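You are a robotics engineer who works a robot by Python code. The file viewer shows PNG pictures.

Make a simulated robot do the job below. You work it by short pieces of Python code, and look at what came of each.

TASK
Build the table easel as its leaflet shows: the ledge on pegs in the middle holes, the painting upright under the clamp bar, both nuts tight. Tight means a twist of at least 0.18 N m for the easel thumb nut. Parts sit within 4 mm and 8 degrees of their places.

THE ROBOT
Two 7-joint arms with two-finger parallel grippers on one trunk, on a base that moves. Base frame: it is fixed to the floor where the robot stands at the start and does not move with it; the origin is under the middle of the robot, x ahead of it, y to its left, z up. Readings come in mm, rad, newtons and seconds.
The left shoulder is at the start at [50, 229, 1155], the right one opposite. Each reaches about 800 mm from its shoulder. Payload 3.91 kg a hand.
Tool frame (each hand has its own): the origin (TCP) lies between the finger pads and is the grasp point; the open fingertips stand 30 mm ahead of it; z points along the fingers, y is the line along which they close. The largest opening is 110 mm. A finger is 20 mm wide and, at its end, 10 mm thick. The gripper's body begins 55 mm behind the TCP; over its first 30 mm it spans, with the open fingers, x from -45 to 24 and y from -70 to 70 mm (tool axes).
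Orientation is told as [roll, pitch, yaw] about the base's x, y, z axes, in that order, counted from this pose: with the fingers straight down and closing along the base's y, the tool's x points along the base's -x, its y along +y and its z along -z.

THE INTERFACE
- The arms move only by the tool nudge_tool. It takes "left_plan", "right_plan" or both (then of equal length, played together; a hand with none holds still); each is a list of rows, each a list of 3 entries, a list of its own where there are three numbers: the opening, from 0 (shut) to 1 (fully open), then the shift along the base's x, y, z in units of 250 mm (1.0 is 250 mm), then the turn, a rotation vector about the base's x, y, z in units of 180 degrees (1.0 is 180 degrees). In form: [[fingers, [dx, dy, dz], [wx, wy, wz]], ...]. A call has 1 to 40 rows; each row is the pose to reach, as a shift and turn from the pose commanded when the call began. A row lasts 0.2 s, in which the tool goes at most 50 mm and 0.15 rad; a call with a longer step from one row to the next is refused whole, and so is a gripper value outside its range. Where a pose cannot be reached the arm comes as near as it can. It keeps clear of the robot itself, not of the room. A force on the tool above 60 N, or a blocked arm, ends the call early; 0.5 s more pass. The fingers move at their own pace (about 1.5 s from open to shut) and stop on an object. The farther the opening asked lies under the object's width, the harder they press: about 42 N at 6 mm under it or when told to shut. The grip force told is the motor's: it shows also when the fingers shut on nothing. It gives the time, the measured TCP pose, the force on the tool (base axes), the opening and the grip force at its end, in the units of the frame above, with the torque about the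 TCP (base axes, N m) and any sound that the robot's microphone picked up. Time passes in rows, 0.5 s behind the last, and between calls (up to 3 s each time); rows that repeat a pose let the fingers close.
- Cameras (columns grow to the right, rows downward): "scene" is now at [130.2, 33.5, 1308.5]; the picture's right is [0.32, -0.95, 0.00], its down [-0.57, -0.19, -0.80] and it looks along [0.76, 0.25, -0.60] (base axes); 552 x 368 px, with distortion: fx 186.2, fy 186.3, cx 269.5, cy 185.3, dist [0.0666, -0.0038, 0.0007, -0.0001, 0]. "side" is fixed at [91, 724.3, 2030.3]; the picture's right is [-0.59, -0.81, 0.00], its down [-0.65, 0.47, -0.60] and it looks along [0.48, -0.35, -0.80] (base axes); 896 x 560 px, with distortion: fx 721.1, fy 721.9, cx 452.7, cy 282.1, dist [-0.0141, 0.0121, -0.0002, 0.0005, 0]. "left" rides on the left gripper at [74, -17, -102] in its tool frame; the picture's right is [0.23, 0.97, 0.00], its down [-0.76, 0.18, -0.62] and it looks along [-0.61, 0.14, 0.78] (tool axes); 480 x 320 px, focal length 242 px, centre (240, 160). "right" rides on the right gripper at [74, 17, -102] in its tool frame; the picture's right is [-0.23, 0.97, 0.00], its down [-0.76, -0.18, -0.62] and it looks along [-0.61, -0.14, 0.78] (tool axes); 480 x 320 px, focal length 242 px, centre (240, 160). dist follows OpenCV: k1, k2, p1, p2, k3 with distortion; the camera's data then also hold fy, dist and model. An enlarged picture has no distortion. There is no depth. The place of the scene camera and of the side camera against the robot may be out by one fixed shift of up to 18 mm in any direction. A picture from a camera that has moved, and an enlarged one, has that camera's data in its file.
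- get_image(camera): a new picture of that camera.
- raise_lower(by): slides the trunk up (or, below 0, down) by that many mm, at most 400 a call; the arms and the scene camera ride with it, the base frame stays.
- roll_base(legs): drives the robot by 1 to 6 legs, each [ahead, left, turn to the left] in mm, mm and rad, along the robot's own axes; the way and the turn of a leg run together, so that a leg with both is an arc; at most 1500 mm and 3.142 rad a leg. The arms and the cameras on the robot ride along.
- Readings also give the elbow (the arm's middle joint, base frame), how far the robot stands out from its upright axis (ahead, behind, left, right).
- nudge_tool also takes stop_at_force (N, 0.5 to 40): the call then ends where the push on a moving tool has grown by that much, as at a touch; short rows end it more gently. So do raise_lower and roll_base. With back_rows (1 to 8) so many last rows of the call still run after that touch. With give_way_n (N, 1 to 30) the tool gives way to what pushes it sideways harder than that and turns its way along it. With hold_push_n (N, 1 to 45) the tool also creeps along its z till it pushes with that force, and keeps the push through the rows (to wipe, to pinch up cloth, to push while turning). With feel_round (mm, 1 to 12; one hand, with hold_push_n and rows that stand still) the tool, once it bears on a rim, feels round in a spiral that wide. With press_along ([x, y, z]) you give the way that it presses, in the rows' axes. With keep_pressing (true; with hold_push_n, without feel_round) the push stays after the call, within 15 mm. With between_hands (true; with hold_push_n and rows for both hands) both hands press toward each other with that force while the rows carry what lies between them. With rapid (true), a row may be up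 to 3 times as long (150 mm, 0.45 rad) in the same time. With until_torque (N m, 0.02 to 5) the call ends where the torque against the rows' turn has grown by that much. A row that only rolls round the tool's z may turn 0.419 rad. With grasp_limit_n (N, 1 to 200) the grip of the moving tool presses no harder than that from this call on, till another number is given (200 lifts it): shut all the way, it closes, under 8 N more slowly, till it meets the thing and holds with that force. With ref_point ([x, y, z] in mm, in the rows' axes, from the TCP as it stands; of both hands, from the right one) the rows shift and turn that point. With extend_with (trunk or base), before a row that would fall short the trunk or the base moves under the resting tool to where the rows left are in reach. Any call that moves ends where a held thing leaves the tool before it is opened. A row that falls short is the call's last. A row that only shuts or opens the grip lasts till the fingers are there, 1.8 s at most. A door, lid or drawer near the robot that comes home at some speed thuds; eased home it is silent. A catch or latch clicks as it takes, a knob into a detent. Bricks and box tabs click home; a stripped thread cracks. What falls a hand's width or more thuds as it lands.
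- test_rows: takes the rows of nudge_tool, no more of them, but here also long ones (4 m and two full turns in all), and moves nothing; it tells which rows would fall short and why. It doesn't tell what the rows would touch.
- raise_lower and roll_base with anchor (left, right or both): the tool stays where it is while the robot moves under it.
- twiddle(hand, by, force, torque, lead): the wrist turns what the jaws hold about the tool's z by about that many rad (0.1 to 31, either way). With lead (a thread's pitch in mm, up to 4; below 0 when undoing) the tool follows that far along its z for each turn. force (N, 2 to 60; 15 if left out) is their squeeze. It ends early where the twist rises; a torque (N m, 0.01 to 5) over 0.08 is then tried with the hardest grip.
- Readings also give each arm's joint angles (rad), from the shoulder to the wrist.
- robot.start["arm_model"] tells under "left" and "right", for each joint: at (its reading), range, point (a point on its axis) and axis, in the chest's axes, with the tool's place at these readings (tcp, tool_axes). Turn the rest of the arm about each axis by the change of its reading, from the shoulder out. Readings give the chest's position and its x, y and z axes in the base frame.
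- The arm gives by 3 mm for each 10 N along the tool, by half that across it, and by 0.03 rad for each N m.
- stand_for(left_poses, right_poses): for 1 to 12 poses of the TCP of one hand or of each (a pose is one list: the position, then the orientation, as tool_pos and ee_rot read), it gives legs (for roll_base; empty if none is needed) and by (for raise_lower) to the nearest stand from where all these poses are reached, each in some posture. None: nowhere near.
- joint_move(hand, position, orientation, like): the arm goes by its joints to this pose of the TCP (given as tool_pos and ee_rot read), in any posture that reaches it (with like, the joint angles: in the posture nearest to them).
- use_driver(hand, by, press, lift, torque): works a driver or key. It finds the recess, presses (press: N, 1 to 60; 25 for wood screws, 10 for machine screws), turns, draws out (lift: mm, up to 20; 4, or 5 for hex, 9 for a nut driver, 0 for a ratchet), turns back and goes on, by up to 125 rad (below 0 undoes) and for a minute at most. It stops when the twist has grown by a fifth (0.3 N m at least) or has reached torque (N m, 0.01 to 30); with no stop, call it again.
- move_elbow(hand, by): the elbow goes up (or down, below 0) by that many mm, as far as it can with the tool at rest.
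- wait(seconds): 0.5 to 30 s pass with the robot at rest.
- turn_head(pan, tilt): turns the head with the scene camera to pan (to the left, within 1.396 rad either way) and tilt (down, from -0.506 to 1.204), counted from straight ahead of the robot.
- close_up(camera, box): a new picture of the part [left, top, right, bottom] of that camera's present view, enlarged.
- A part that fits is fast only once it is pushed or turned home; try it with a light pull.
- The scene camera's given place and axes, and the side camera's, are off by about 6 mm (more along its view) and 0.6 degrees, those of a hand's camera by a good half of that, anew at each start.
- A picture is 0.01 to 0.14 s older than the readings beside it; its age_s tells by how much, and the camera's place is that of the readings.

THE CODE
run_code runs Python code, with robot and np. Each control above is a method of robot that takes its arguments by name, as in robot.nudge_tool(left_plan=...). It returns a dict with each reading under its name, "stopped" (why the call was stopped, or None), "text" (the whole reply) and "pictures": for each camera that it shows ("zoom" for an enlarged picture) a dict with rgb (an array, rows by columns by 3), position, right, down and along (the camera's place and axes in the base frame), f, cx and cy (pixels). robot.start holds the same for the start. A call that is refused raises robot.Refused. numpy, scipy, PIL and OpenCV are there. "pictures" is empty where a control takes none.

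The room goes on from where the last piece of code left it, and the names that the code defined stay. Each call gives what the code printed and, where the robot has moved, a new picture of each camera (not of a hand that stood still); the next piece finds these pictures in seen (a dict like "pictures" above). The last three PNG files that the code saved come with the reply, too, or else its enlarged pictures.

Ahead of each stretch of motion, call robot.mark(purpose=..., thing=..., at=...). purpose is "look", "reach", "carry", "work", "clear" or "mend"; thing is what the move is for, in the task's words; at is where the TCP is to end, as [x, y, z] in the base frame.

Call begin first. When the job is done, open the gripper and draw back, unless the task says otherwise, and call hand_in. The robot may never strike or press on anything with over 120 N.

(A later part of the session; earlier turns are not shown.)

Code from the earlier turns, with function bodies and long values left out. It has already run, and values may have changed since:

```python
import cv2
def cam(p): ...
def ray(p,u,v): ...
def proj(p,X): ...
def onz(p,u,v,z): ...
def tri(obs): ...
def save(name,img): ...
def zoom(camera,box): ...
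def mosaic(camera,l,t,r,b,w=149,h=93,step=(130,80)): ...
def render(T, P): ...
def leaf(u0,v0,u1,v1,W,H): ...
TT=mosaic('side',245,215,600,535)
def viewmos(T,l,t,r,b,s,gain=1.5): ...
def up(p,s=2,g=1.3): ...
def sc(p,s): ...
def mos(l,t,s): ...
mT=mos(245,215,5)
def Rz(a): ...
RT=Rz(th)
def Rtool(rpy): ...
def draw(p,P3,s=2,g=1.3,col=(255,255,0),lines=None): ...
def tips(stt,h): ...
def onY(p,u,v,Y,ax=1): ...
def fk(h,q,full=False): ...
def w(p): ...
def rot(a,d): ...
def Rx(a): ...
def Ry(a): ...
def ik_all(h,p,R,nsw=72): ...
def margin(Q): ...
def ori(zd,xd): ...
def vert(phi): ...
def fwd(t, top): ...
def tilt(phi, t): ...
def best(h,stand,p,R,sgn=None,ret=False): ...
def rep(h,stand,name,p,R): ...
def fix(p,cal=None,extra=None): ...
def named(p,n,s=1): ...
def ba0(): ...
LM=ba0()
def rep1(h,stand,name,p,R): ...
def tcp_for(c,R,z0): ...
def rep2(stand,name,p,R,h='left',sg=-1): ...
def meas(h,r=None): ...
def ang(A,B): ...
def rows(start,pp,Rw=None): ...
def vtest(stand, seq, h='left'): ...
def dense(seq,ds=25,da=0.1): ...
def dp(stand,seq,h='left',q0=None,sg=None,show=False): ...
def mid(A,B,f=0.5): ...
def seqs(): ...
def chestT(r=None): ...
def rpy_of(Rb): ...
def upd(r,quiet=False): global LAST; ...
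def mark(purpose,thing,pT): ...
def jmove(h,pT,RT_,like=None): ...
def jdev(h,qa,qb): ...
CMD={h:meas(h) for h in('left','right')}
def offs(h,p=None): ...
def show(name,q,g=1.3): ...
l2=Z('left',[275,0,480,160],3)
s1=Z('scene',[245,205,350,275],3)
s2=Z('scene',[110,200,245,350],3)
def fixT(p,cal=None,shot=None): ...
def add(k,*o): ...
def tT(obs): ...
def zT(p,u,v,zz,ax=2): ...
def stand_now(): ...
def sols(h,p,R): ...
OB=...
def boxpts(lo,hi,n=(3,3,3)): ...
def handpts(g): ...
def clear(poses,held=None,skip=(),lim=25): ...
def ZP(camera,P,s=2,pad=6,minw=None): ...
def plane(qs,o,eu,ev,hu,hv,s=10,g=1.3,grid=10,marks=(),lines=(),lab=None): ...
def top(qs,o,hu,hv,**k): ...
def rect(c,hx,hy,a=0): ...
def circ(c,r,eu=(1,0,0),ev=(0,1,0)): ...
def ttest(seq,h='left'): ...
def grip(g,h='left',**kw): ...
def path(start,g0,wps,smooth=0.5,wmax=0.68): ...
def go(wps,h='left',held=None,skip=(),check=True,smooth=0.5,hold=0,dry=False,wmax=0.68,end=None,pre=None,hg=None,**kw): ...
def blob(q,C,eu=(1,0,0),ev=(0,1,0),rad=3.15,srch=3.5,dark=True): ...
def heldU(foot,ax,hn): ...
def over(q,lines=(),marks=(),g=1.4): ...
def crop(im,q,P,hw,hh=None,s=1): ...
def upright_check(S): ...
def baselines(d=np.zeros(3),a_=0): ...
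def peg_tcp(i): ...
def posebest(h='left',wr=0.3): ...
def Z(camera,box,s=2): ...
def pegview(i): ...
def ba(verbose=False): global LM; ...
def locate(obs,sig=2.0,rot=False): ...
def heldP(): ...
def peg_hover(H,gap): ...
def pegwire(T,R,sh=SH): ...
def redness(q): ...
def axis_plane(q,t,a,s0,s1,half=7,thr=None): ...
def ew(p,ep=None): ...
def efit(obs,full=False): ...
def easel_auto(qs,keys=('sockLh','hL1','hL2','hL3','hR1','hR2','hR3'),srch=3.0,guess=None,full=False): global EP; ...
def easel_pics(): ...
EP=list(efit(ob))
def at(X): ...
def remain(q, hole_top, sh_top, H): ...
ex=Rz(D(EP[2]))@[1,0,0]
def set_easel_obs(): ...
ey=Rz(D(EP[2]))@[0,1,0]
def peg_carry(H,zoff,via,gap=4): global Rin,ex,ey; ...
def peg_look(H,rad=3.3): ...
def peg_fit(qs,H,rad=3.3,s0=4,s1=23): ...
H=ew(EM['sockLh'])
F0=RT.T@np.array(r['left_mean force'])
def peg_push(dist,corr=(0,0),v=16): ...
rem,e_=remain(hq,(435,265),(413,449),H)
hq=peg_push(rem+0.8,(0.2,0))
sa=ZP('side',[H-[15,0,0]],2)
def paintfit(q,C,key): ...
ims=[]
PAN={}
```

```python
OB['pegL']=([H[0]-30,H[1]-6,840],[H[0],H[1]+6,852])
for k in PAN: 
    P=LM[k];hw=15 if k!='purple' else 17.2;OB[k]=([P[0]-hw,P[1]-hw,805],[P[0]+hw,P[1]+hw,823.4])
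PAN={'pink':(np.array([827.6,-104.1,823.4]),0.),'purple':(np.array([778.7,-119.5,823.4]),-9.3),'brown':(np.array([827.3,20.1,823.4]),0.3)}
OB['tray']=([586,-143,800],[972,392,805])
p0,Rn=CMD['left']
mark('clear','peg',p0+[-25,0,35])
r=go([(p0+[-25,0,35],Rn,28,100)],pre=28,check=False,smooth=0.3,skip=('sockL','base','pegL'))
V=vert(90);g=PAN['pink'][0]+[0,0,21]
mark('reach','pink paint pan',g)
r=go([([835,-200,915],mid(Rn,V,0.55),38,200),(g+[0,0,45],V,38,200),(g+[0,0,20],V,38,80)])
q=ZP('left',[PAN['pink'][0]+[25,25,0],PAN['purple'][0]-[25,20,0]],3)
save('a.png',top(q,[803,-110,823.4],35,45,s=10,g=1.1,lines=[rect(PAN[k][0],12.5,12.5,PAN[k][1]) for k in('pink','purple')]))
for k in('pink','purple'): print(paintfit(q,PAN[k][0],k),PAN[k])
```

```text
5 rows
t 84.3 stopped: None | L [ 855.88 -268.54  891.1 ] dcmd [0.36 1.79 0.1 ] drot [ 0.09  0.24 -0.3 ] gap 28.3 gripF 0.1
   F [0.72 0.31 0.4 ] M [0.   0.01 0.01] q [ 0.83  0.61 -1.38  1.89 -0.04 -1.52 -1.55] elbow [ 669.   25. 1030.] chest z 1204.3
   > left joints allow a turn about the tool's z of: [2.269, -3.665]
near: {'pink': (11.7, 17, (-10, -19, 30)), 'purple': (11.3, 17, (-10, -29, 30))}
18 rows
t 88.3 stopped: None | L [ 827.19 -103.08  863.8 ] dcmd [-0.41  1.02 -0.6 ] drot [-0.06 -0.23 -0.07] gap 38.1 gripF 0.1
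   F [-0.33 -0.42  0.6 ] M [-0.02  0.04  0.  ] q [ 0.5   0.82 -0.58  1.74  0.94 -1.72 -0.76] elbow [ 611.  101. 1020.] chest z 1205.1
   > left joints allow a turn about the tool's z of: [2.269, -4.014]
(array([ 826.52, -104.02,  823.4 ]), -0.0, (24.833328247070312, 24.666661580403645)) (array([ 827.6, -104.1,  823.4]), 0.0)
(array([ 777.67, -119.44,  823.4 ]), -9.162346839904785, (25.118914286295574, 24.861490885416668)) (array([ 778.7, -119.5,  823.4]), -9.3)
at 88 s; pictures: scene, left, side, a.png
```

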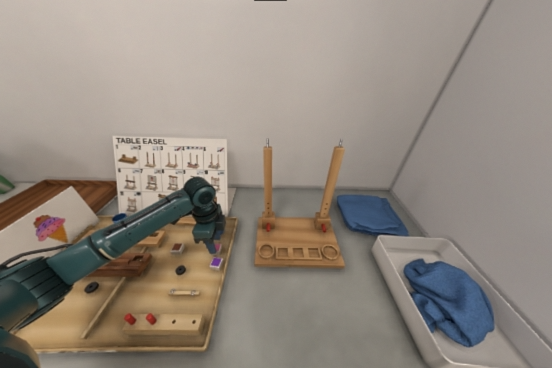

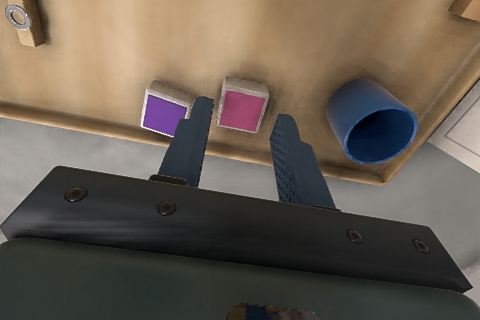

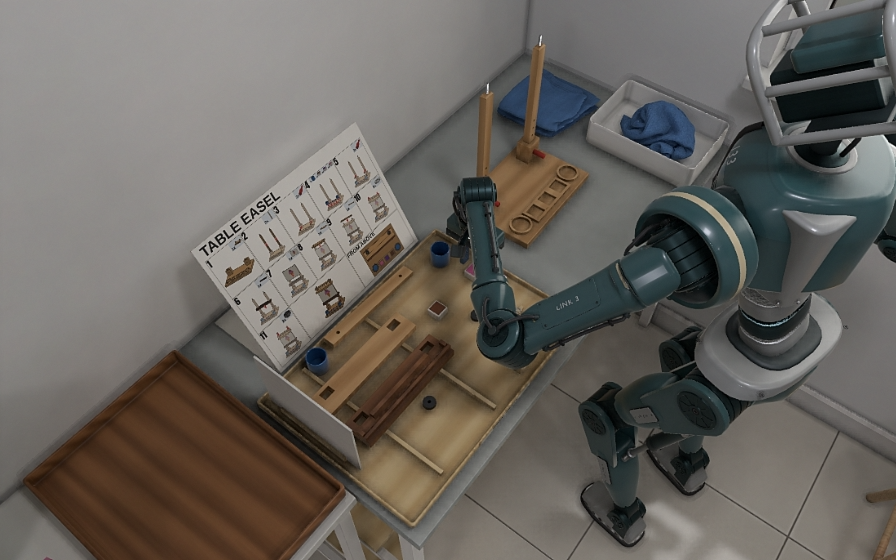

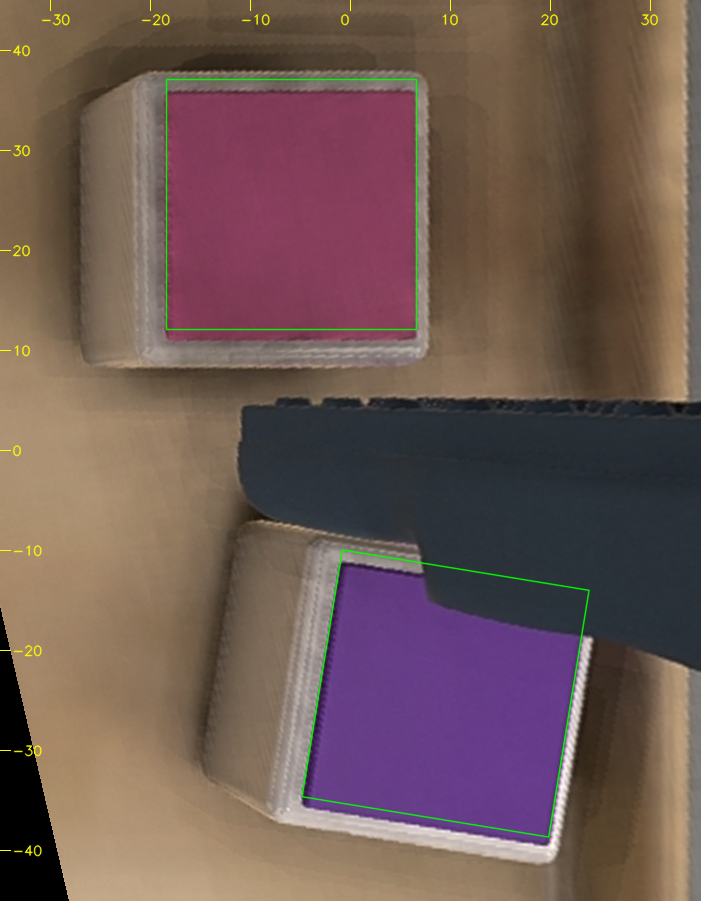

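```python
Pm=paintfit(q,PAN['pink'][0],'pink')[0];T,R=q['tool']
d=Pm+[0,0,21]-T;print(d)
p0=CMD['left'][0]
r=go([(p0+[d[0],d[1],-6],V,38,50),(p0+d,V,38,50)],smooth=0.3,hold=1,end=0,check=False,grasp_limit_n=20)
def pan_inhand(key,C):
    T,R=posebest();q=ZP('left',[T+R@np.array([x,y,21]) for x in(-22,22) for y in(-22,22)],3);T,R=q['tool']
    C=T+R@np.array([0,0,21.]);C[2]=823.4 if C[2]<828 else C[2]
    P,a,wh=paintfit(q,C,key);print('in hand',R.T@(P-T),a,wh);return q,R.T@(P-T)
q,inh=pan_inhand('pink',None);show('a.png',q,1.2)
```

```text
[ -0.96  -0.22 -19.82]
near: {'pink': (3.1, 2, (-10, 19, 30)), 'purple': (1.5, 2, (-10, -29, 30)), 'tray': (9.6, 3, (-10, 19, 30))}
6 rows
t 90.5 stopped: None | L [ 826.85 -104.23  845.7 ] dcmd [0.21 0.09 1.12] drot [ 0.06 -0.23 -0.07] gap 29.0 gripF 20.3
   F [-0.46  0.55  0.2 ] M [ 0.04  0.02 -0.02] q [ 0.48  0.81 -0.6   1.72  0.92 -1.67 -0.78] elbow [ 605.   99. 1016.] chest z 1205.1
   > left joints allow a turn about the tool's z of: [2.269, -4.189]
in hand [-0.08 -0.03 21.52] 0.30803680419921875 (24.89569346110026, 25.11254119873047)
at 91 s; pictures: scene, left, side, a.png
```

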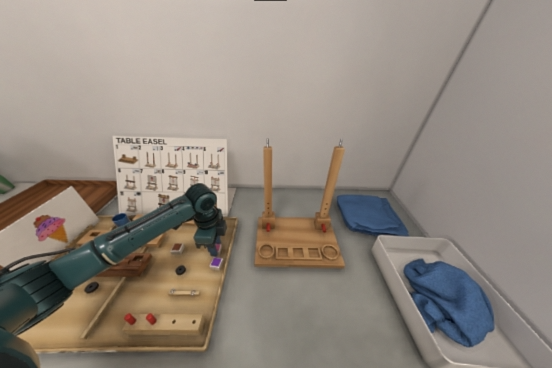

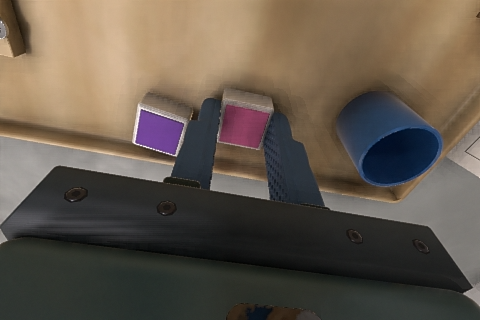

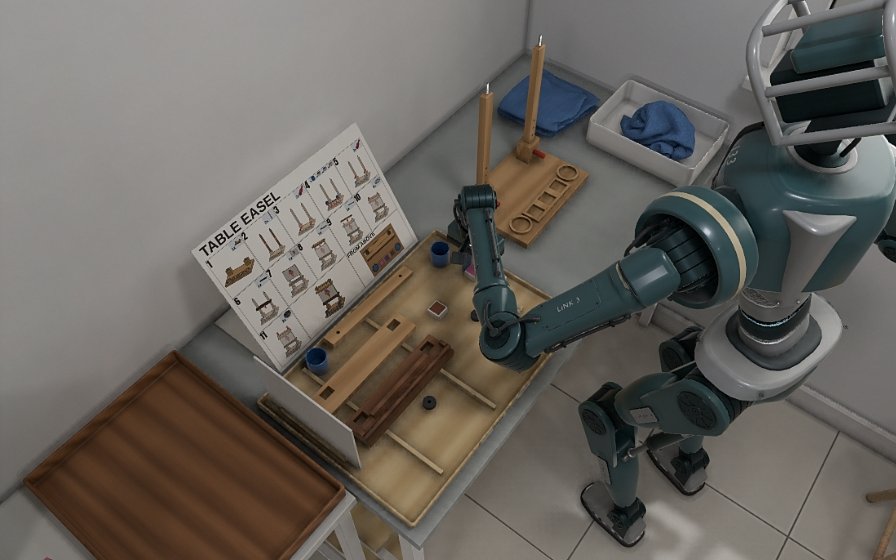

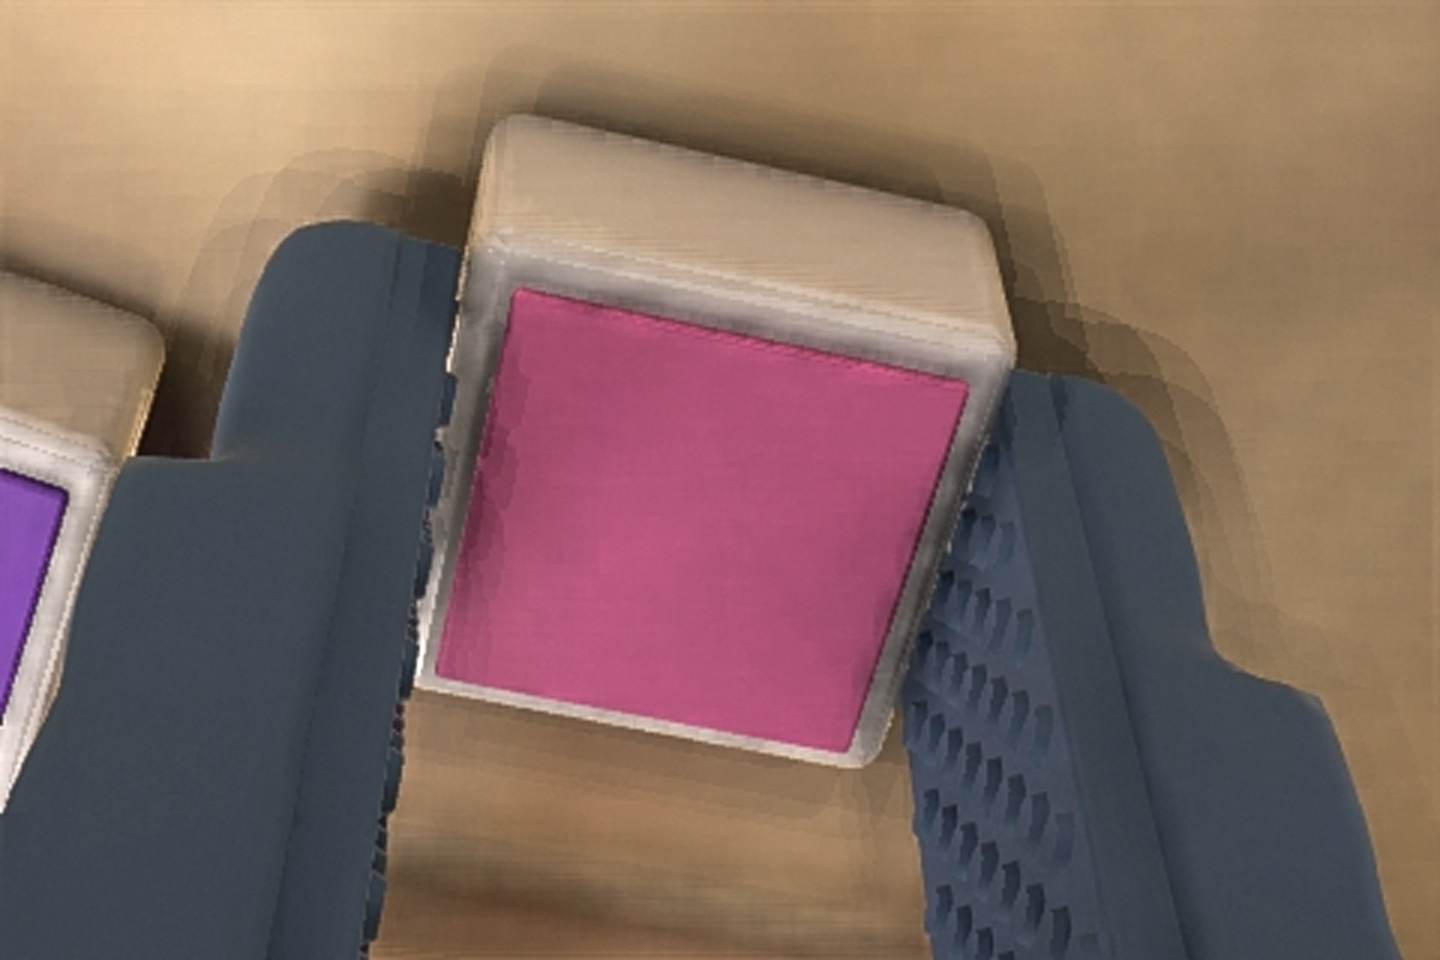

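```python
def pocket(i): return ew([-115.0,48*(2-i),826.3])
def heldPan(inh): return boxpts(inh+[-15,-15,0],inh+[15,15,18.5],(2,2,2))
def pan_carry(key,i,inh,via=()):
    global Vp
    Vp=vert(90+EP[2]);C=pocket(i);hov=C+[0,0,4]-Vp@(inh+[0,0,18.5]);p0,Rn=CMD['left'];OB.pop(key)
    mark('carry',key+' paint pan',hov-[0,0,9.5])
    r=go([(p0+[0,0,42],Rn,None,90)]+list(via)+[(hov+[0,14,20],Vp,None,200),(hov,Vp,None,70)],held=heldPan(inh),hg=30,skip=('tray',))
    return pan_look(i,inh)
def pan_look(i,inh):
    C=pocket(i);T,R=posebest()
    q=ZP('left',[C+[x,y,0] for x in(-28,28) for y in(-20,40)],3);s_=ZP('scene',[C],2)
    L=[rect(C,15.6,15.6,EP[2]),rect(ew([-115,0,826.3]),21.6,69.6,EP[2])]
    Bt=T+R@(inh+[0,0,17]);Lp=[rect(Bt,14.8,14.8,EP[2])]
    save('a.png',np.hstack([top(q,C,40,28,s=12,g=1.2,lines=L),cv2.resize(crop(over(s_,L+Lp),s_,C+[0,0,8],170,170,2),(673,673))]))
    return q
q=pan_carry('pink',1,inh)
```

```text
near: {'table': (8.4, 0, 'held'), 'purple': (5.5, 0, (-10, -25, 30)), 'base': (4.3, 11, 'held')}
12 rows
t 93.3 stopped: None | L [ 816.49 -318.41  870.9 ] dcmd [0.34 0.61 0.58] drot [ 0.22  0.23 -0.23] gap 29.0 gripF 20.5
   F [-0.44  0.97 -0.2 ] M [0.02 0.02 0.  ] q [ 0.83  0.33 -0.93  1.49  0.83 -1.78 -0.43] elbow [ 676.  -60. 1011.] chest z 1205.2
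   > left joints allow a turn about the tool's z of: [2.793, -3.84]
at 93 s; pictures: scene, left, side, a.png
```

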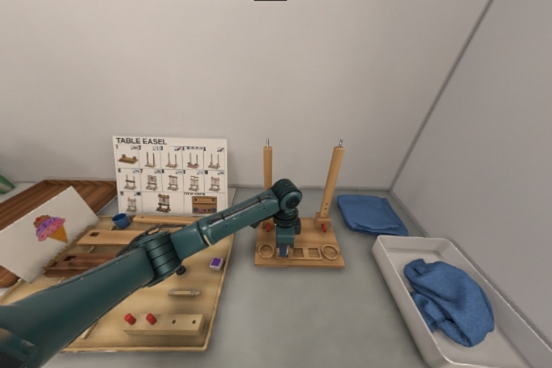

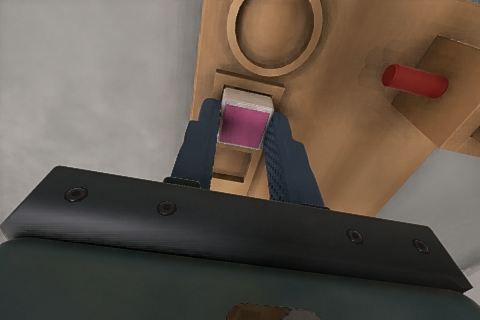

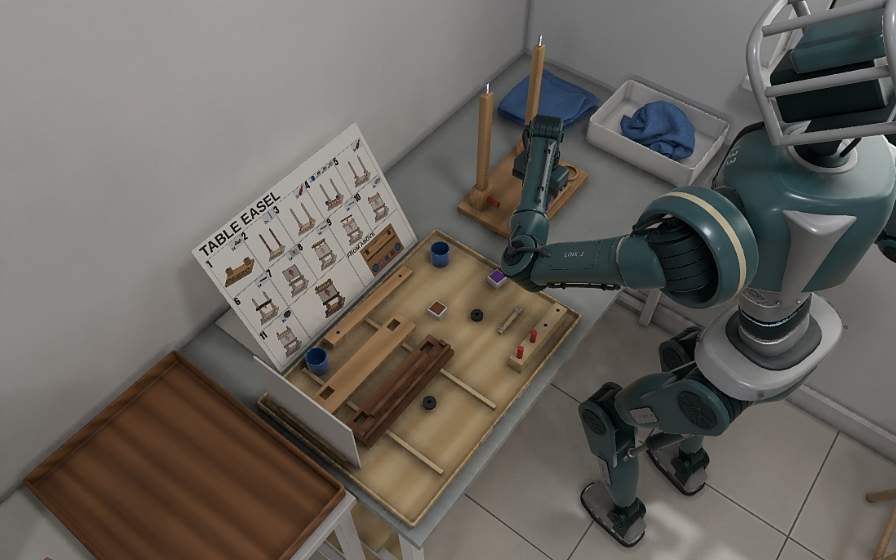

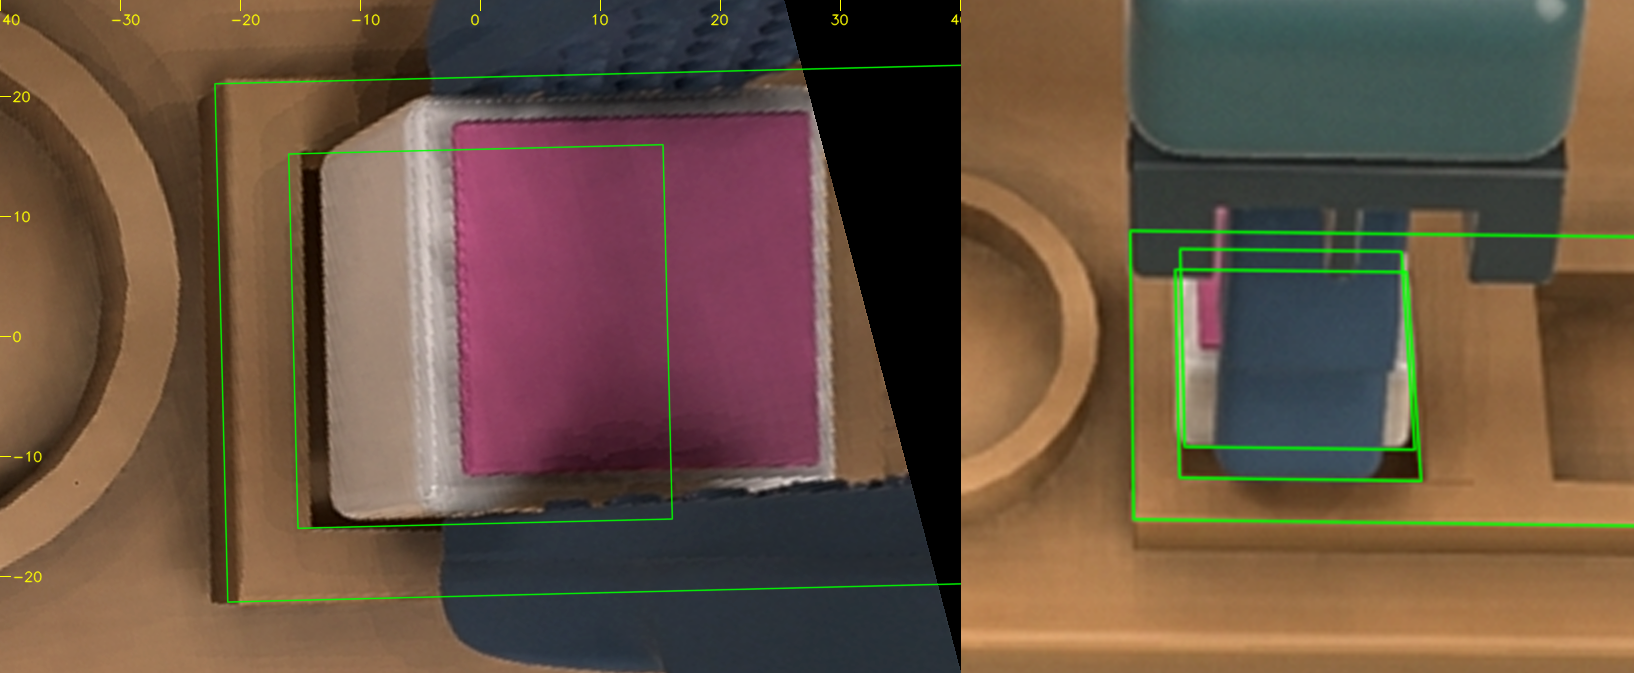

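```python
def lower(dx,dy,depth,F=4,v=20,skip=('base',),first=2.5):
    p0,Rn=CMD['left'];c_=np.array([dx,dy,0.])
    r=go([(p0+c_-[0,0,first],Rn,None,v*0.7),(p0+c_-[0,0,depth],Rn,None,v)],smooth=0.2,check=False,skip=tuple(OB),stop_at_force=F)
    print('went down',p0[2]-meas('left')[0][2]);return r
r=lower(0,-1.15,11)
q=pan_look(1,inh)
```

```text
5 rows
t 94.5 stopped: None | L [ 817.12 -320.16  861.  ] dcmd [0.97 0.   1.68] drot [ 0.22  0.23 -0.23] gap 29.0 gripF 20.0
   F [ 0.01 -1.36 -1.1 ] M [-0.01  0.03 -0.03] q [ 0.81  0.32 -0.94  1.46  0.82 -1.76 -0.44] elbow [ 671.  -59. 1007.] chest z 1205.2
   > left joints allow a turn about the tool's z of: [2.793, -4.014]
went down 9.315951458167547
at 95 s; pictures: scene, left, side, a.png
```

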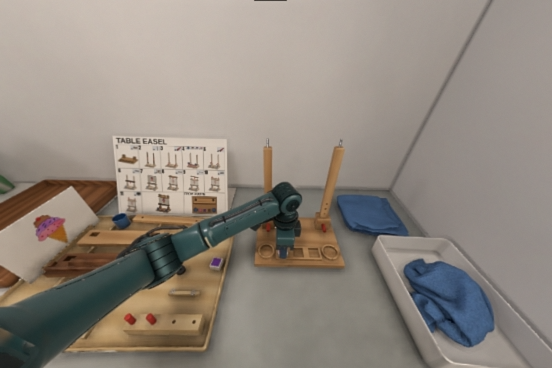

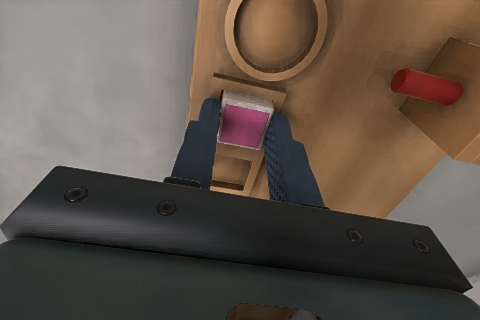

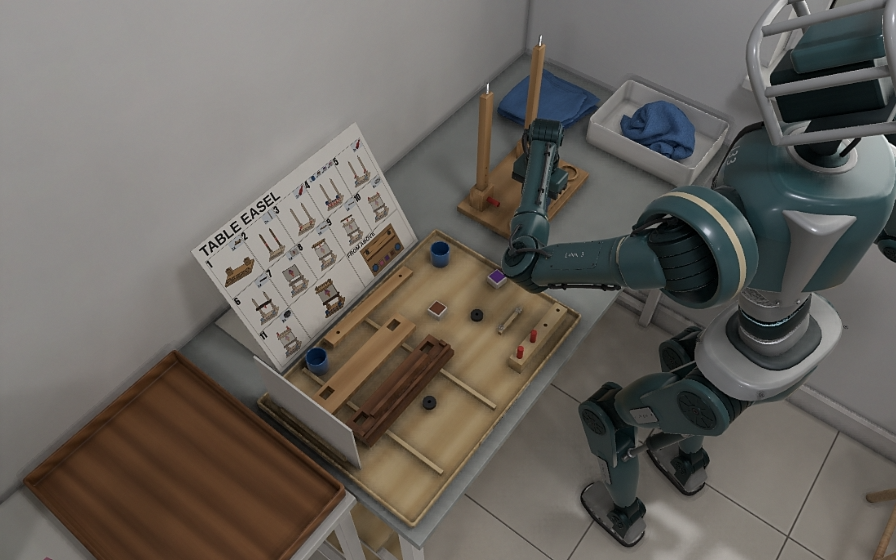

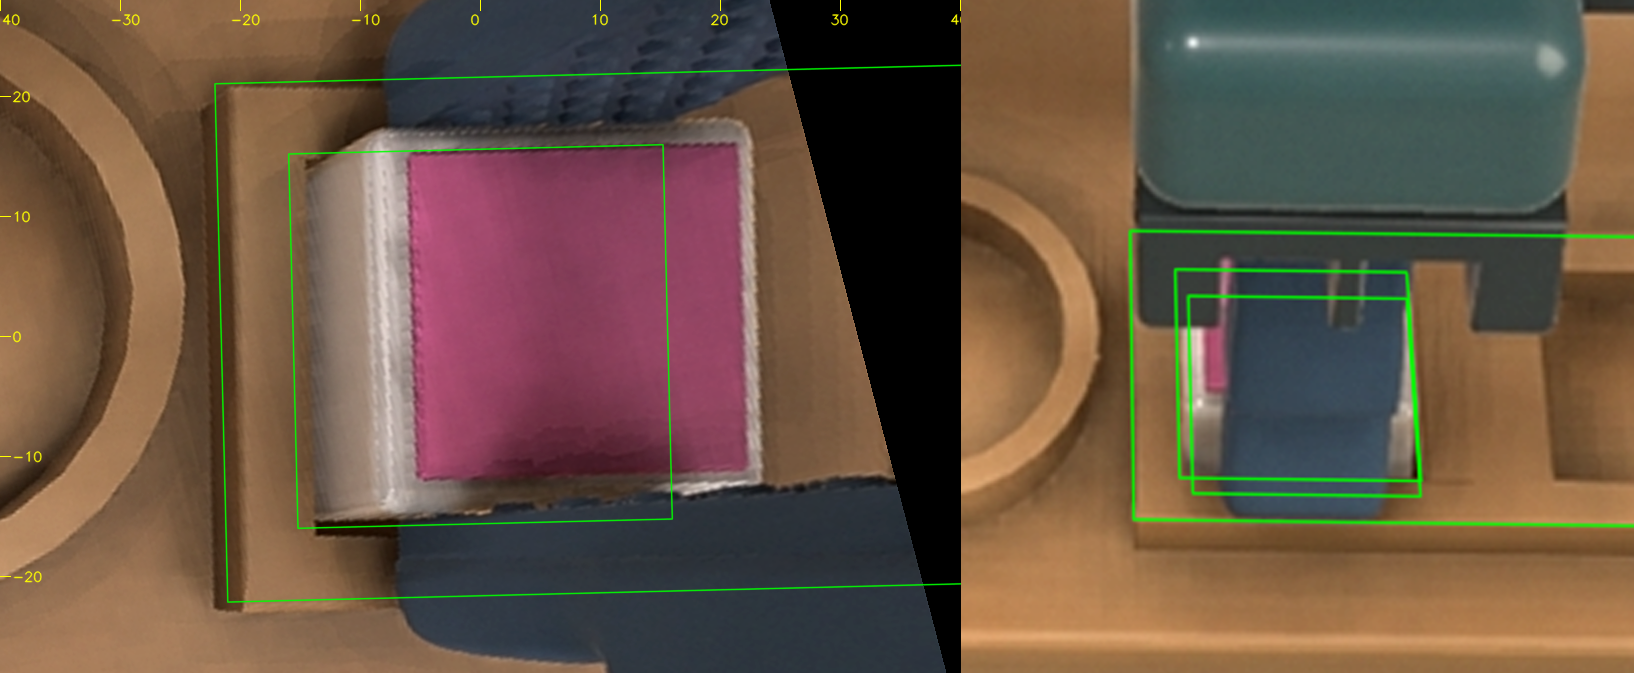

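```python
def release(thing,gap,up=28,back=(0,0)):
    p0,Rn=CMD['left'];t_=p0+[back[0],back[1],up];mark('clear',thing,t_)
    return go([(t_,Rn,gap,110)],pre=gap,check=False,smooth=0.25,skip=tuple(OB))
def pan_pick(key,via=(),gap=44):
    C,a=PAN[key];Vk=vert(90+a);g=C+[-1.0,-0.2,21.0];mark('reach',key+' paint pan',g)
    r=go(list(via)+[(g+[0,-6,42],Vk,gap,220),(g+[0,0,22],Vk,gap,110),(g,Vk,gap,55)],hold=1,end=0,skip=('tray',))
    return pan_inhand(key,None)
release('pink paint pan',44)
C=pocket(1);OB['pan1']=([C[0]-15,C[1]-15,820],[C[0]+15,C[1]+15,839.3])
q,inh=pan_pick('purple')
q=pan_carry('purple',2,inh,via=[([800,-260,895],vert(87),None,220)])
```

```text
4 rows
t 95.9 stopped: None | L [ 816.13 -319.97  888.6 ] dcmd [-0.01  0.19  1.28] drot [ 0.11  0.23 -0.23] gap 44.0 gripF 0.0
   F [ 0.02 -0.63 -0.1 ] M [-0.01 -0.01 -0.02] q [ 0.85  0.33 -0.92  1.5   0.85 -1.82 -0.42] elbow [ 681.  -60. 1015.] chest z 1205.2
   > left joints allow a turn about the tool's z of: [2.793, -3.665]
near: {'purple': (1.7, 9, (-10, 22, 22))}
12 rows
t 99.5 stopped: None | L [ 778.81 -120.98  845.9 ] dcmd [ 1.11 -1.28  1.5 ] drot [-0.12 -0.04 -0.05] gap 28.9 gripF 20.8
   F [0.23 0.77 0.4 ] M [-0.03 -0.    0.03] q [ 0.49  0.93 -0.77  1.91  0.99 -1.6  -0.73] elbow [ 603.  125. 1037.] chest z 1205.2
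   > left joints allow a turn about the tool's z of: [2.269, -4.189]
in hand [ 1.72 -0.34 21.45] -9.130176544189453 (24.81548817952474, 24.681785583496094)
near: {'table': (8.1, 0, 'held'), 'pan1': (7.2, 9, 'held'), 'base': (4.3, 12, 'held')}
13 rows
t 102.4 stopped: None | L [ 815.69 -369.69  867.3 ] dcmd [-2.01 -0.9  -2.95] drot [-0.17 -0.12 -0.29] gap 28.9 gripF 19.8
   F [0.69 0.21 0.  ] M [0.   0.01 0.02] q [ 0.91  0.21 -1.02  1.33  0.84 -1.73 -0.39] elbow [ 685.  -98. 1025.] chest z 1205.1
   > left joints allow a turn about the tool's z of: [2.793, -4.014]
at 102 s; pictures: scene, left, side, a.png
```

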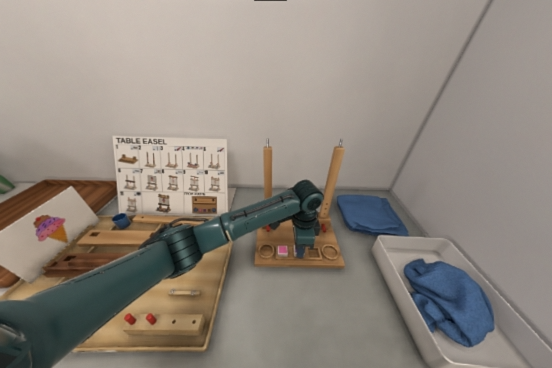

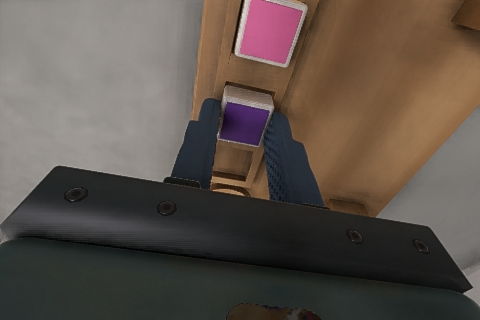

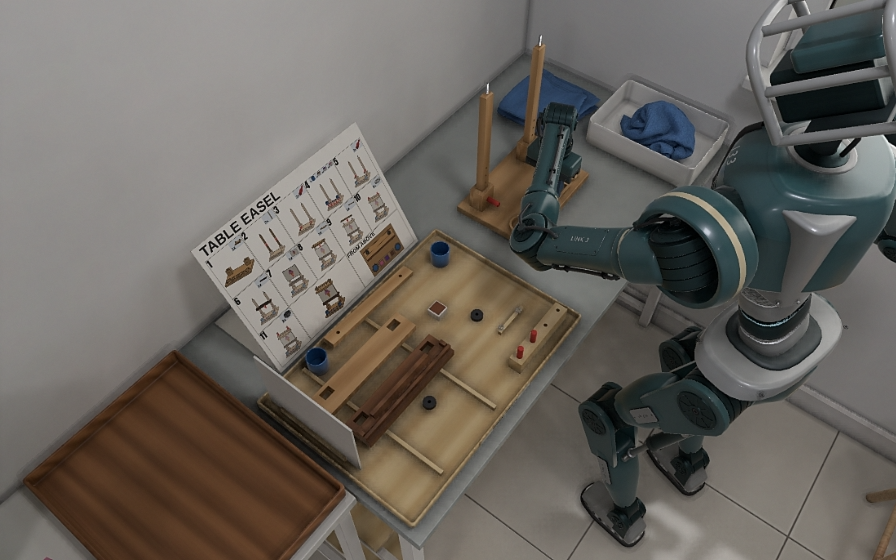

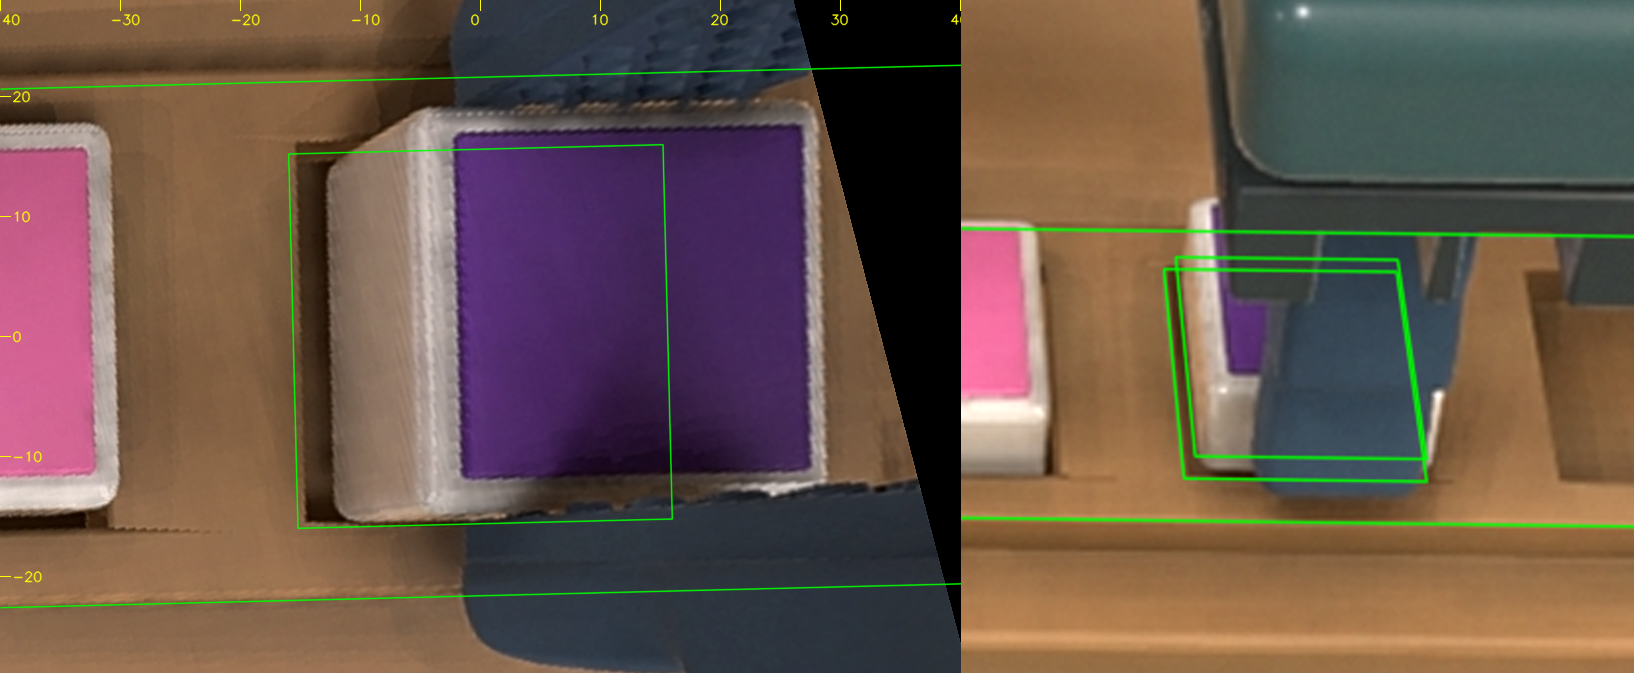

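```python
r=lower(0.9,1.2,9,first=0.2)
q=pan_look(2,inh)
```

```text
4 rows
t 103.6 stopped: None | L [ 816.71 -366.97  861.5 ] dcmd [-1.89  0.63  0.25] drot [ 0.12 -0.17 -0.06] gap 28.9 gripF 20.2
   F [-0.44  0.97  1.5 ] M [-0.03 -0.01  0.  ] q [ 0.9   0.2  -1.02  1.32  0.83 -1.71 -0.4 ] elbow [ 684. -102. 1020.] chest z 1205.1
   > left joints allow a turn about the tool's z of: [2.793, -4.014]
went down 8.747743147484016
at 104 s; pictures: scene, left, side, a.png
```

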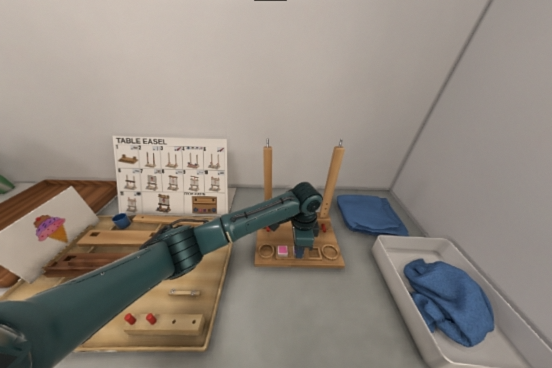

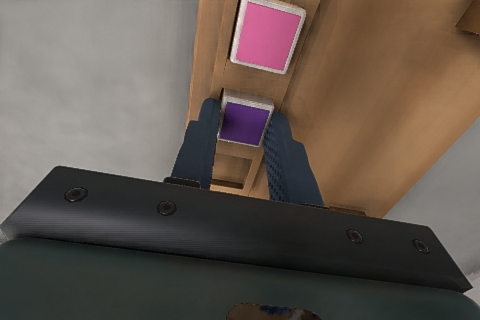

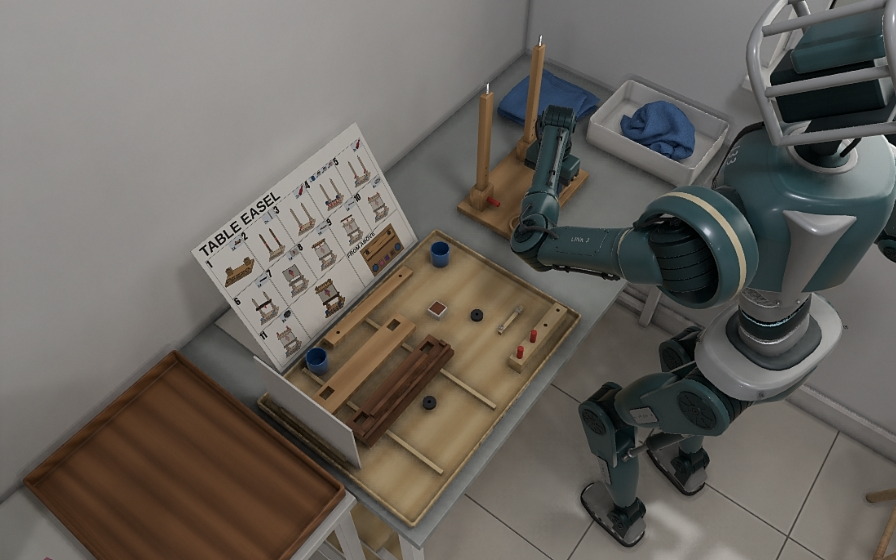

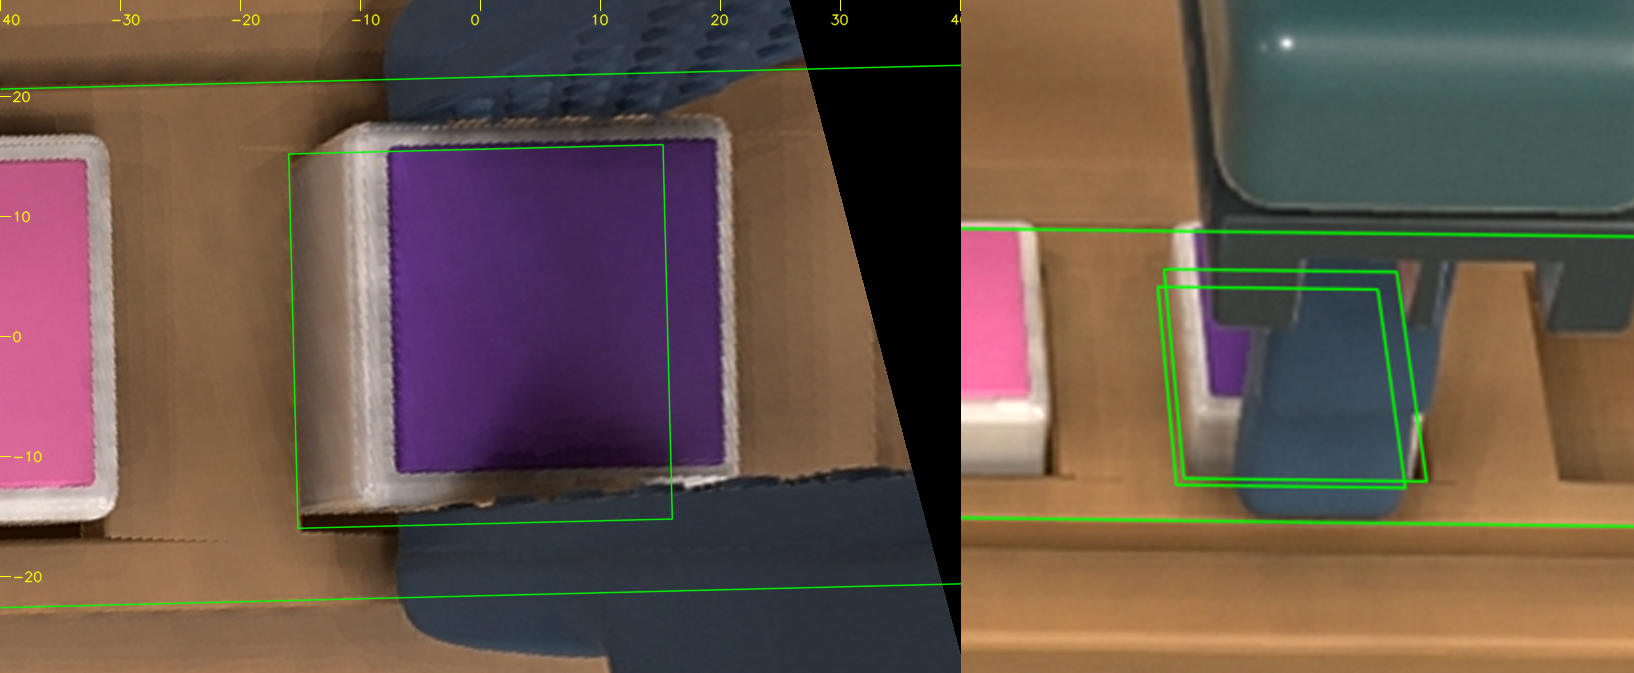

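```python
def pan_inhand(key,C):
    T,R=posebest();q=ZP('left',[T+R@np.array([x,y,21]) for x in(-22,22) for y in(-22,22)],3);T,R=q['tool']
    C=T+R@np.array([0,0,21.]);P,a,wh=paintfit(q,C,key);o=fixT(q)['position'];P=o+(P-o)*25.0/np.mean(wh)
    print('in hand',R.T@(P-T),a,wh);return q,R.T@(P-T)
def pan_carry(key,i,inh,via=()):
    global Vp
    Vp=vert(90+EP[2]);C=pocket(i);hov=C+[0,0,5]-Vp@(inh+[0,0,18.5]);p0,Rn=CMD['left'];OB.pop(key)
    mark('carry',key+' paint pan',hov-[0,0,10.5])
    r=go([(p0+[0,0,42],Rn,None,90)]+list(via)+[(hov+[0,12,24],Vp,None,200),(hov+[0,0,6],Vp,None,80),(hov,Vp,None,25)],held=heldPan(inh),hg=30,skip=('tray',))
    return pan_look(i,inh)
release('purple paint pan',44)
C=pocket(2);OB['pan2']=([C[0]-15,C[1]-15,820],[C[0]+15,C[1]+15,839.3])
q,inh=pan_pick('brown')
q=pan_carry('brown',3,inh,via=[([815,-200,898],vert(91),None,230)])
```

```text
4 rows
t 105.0 stopped: None | L [ 820.06 -367.96  887.5 ] dcmd [ 1.46 -0.37 -1.75] drot [ 0.   -0.17 -0.06] gap 44.0 gripF 0.0
   F [-0.46  0.55 -0.1 ] M [-0.    0.02 -0.03] q [ 0.93  0.21 -1.    1.35  0.86 -1.77 -0.38] elbow [ 688. -101. 1032.] chest z 1205.1
   > left joints allow a turn about the tool's z of: [2.793, -4.014]
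near: {'brown': (6.3, 12, (10, 22, 30))}
17 rows
t 109.6 stopped: None | L [825.74  20.21 845.3 ] dcmd [-0.56  0.31  0.9 ] drot [-0.17 -0.06 -0.02] gap 29.0 gripF 21.1
   F [ 0.13 -0.25  0.8 ] M [-0.04 -0.01  0.01] q [ 0.45  1.2  -0.72  1.67  1.21 -1.38 -0.94] elbow [ 579.  176. 1098.] chest z 1206.4
   > left joints allow a turn about the tool's z of: [2.094, -4.538]
in hand [-1.81  0.17 22.84] 0.37447357177734375 (24.60296376546224, 24.65851338704427)
near: {'table': (6.8, 0, 'held'), 'base': (5.3, 17, 'held')}
18 rows
t 113.7 stopped: None | L [ 818.32 -412.92  873.1 ] dcmd [0.03 0.34 0.46] drot [-0.06 -0.06 -0.12] gap 29.3 gripF 19.8
   F [-0.11 -1.43 -0.1 ] M [-0.01  0.   -0.01] q [ 0.96  0.07 -1.04  1.17  0.82 -1.7  -0.39] elbow [ 686. -146. 1036.] chest z 1206.4
   > left joints allow a turn about the tool's z of: [2.793, -3.84]
at 114 s; pictures: scene, left, side, a.png
```

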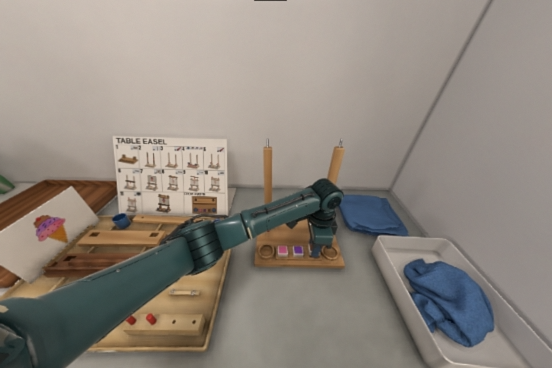

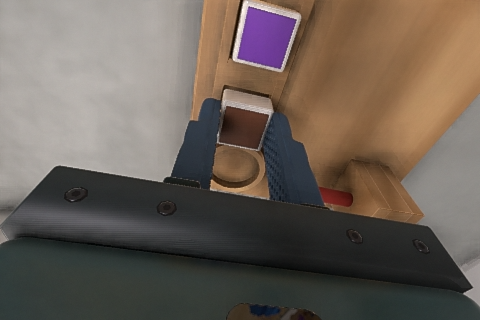

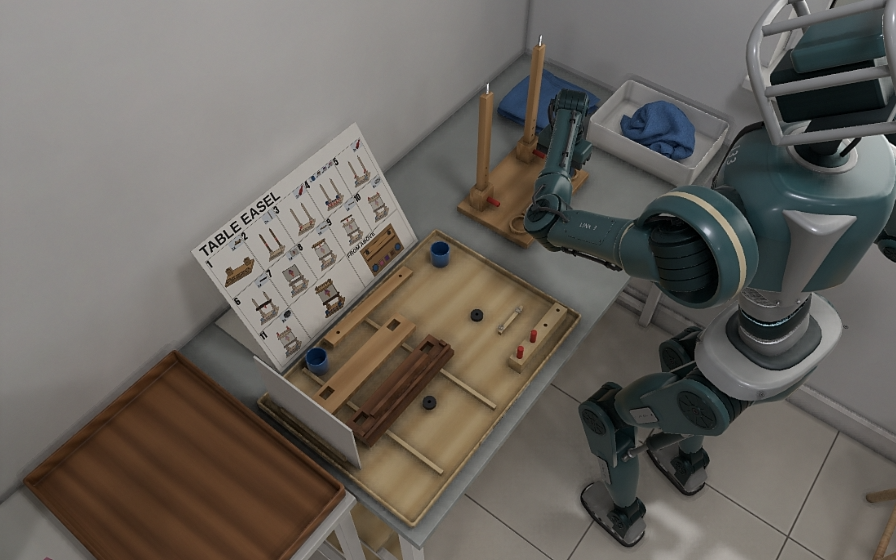

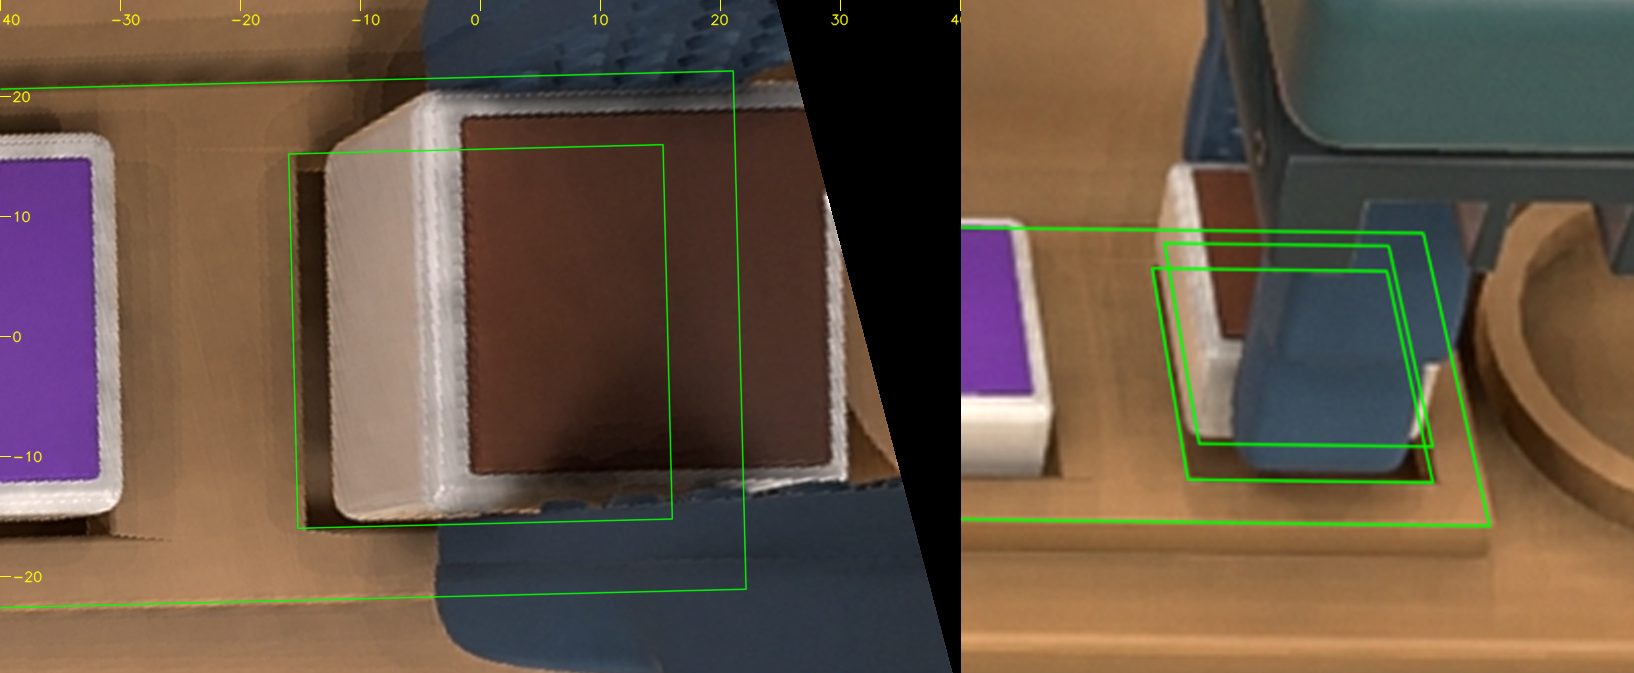

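```python
r=lower(-0.2,-1.4,12.5)
q=pan_look(3,inh)
```

```text
5 rows
t 115.2 stopped: stopped in row 5 (left hand): the force on the tool changed by as much as was asked; the commanded pose now lies on the row's line, as far along as the tool got | L [ 816.91 -415.94  865.5 ] dcmd [-1.18 -1.28  5.36] drot [-0.06 -0.06 -0.12] gap 29.3 gripF 20.7
   F [-0.99  0.19  0.5 ] M [-0.06 -0.   -0.02] q [ 0.96  0.06 -1.04  1.15  0.81 -1.68 -0.39] elbow [ 683. -144. 1033.] chest z 1206.3
   > left joints allow a turn about the tool's z of: [2.793, -3.84]
   > stopped in row 5 (left hand): the force on the tool changed by as much as was asked; the commanded pose now lies on the row's line, as far along as the tool got
went down 7.143021165651703
at 115 s; pictures: scene, left, side, a.png
```

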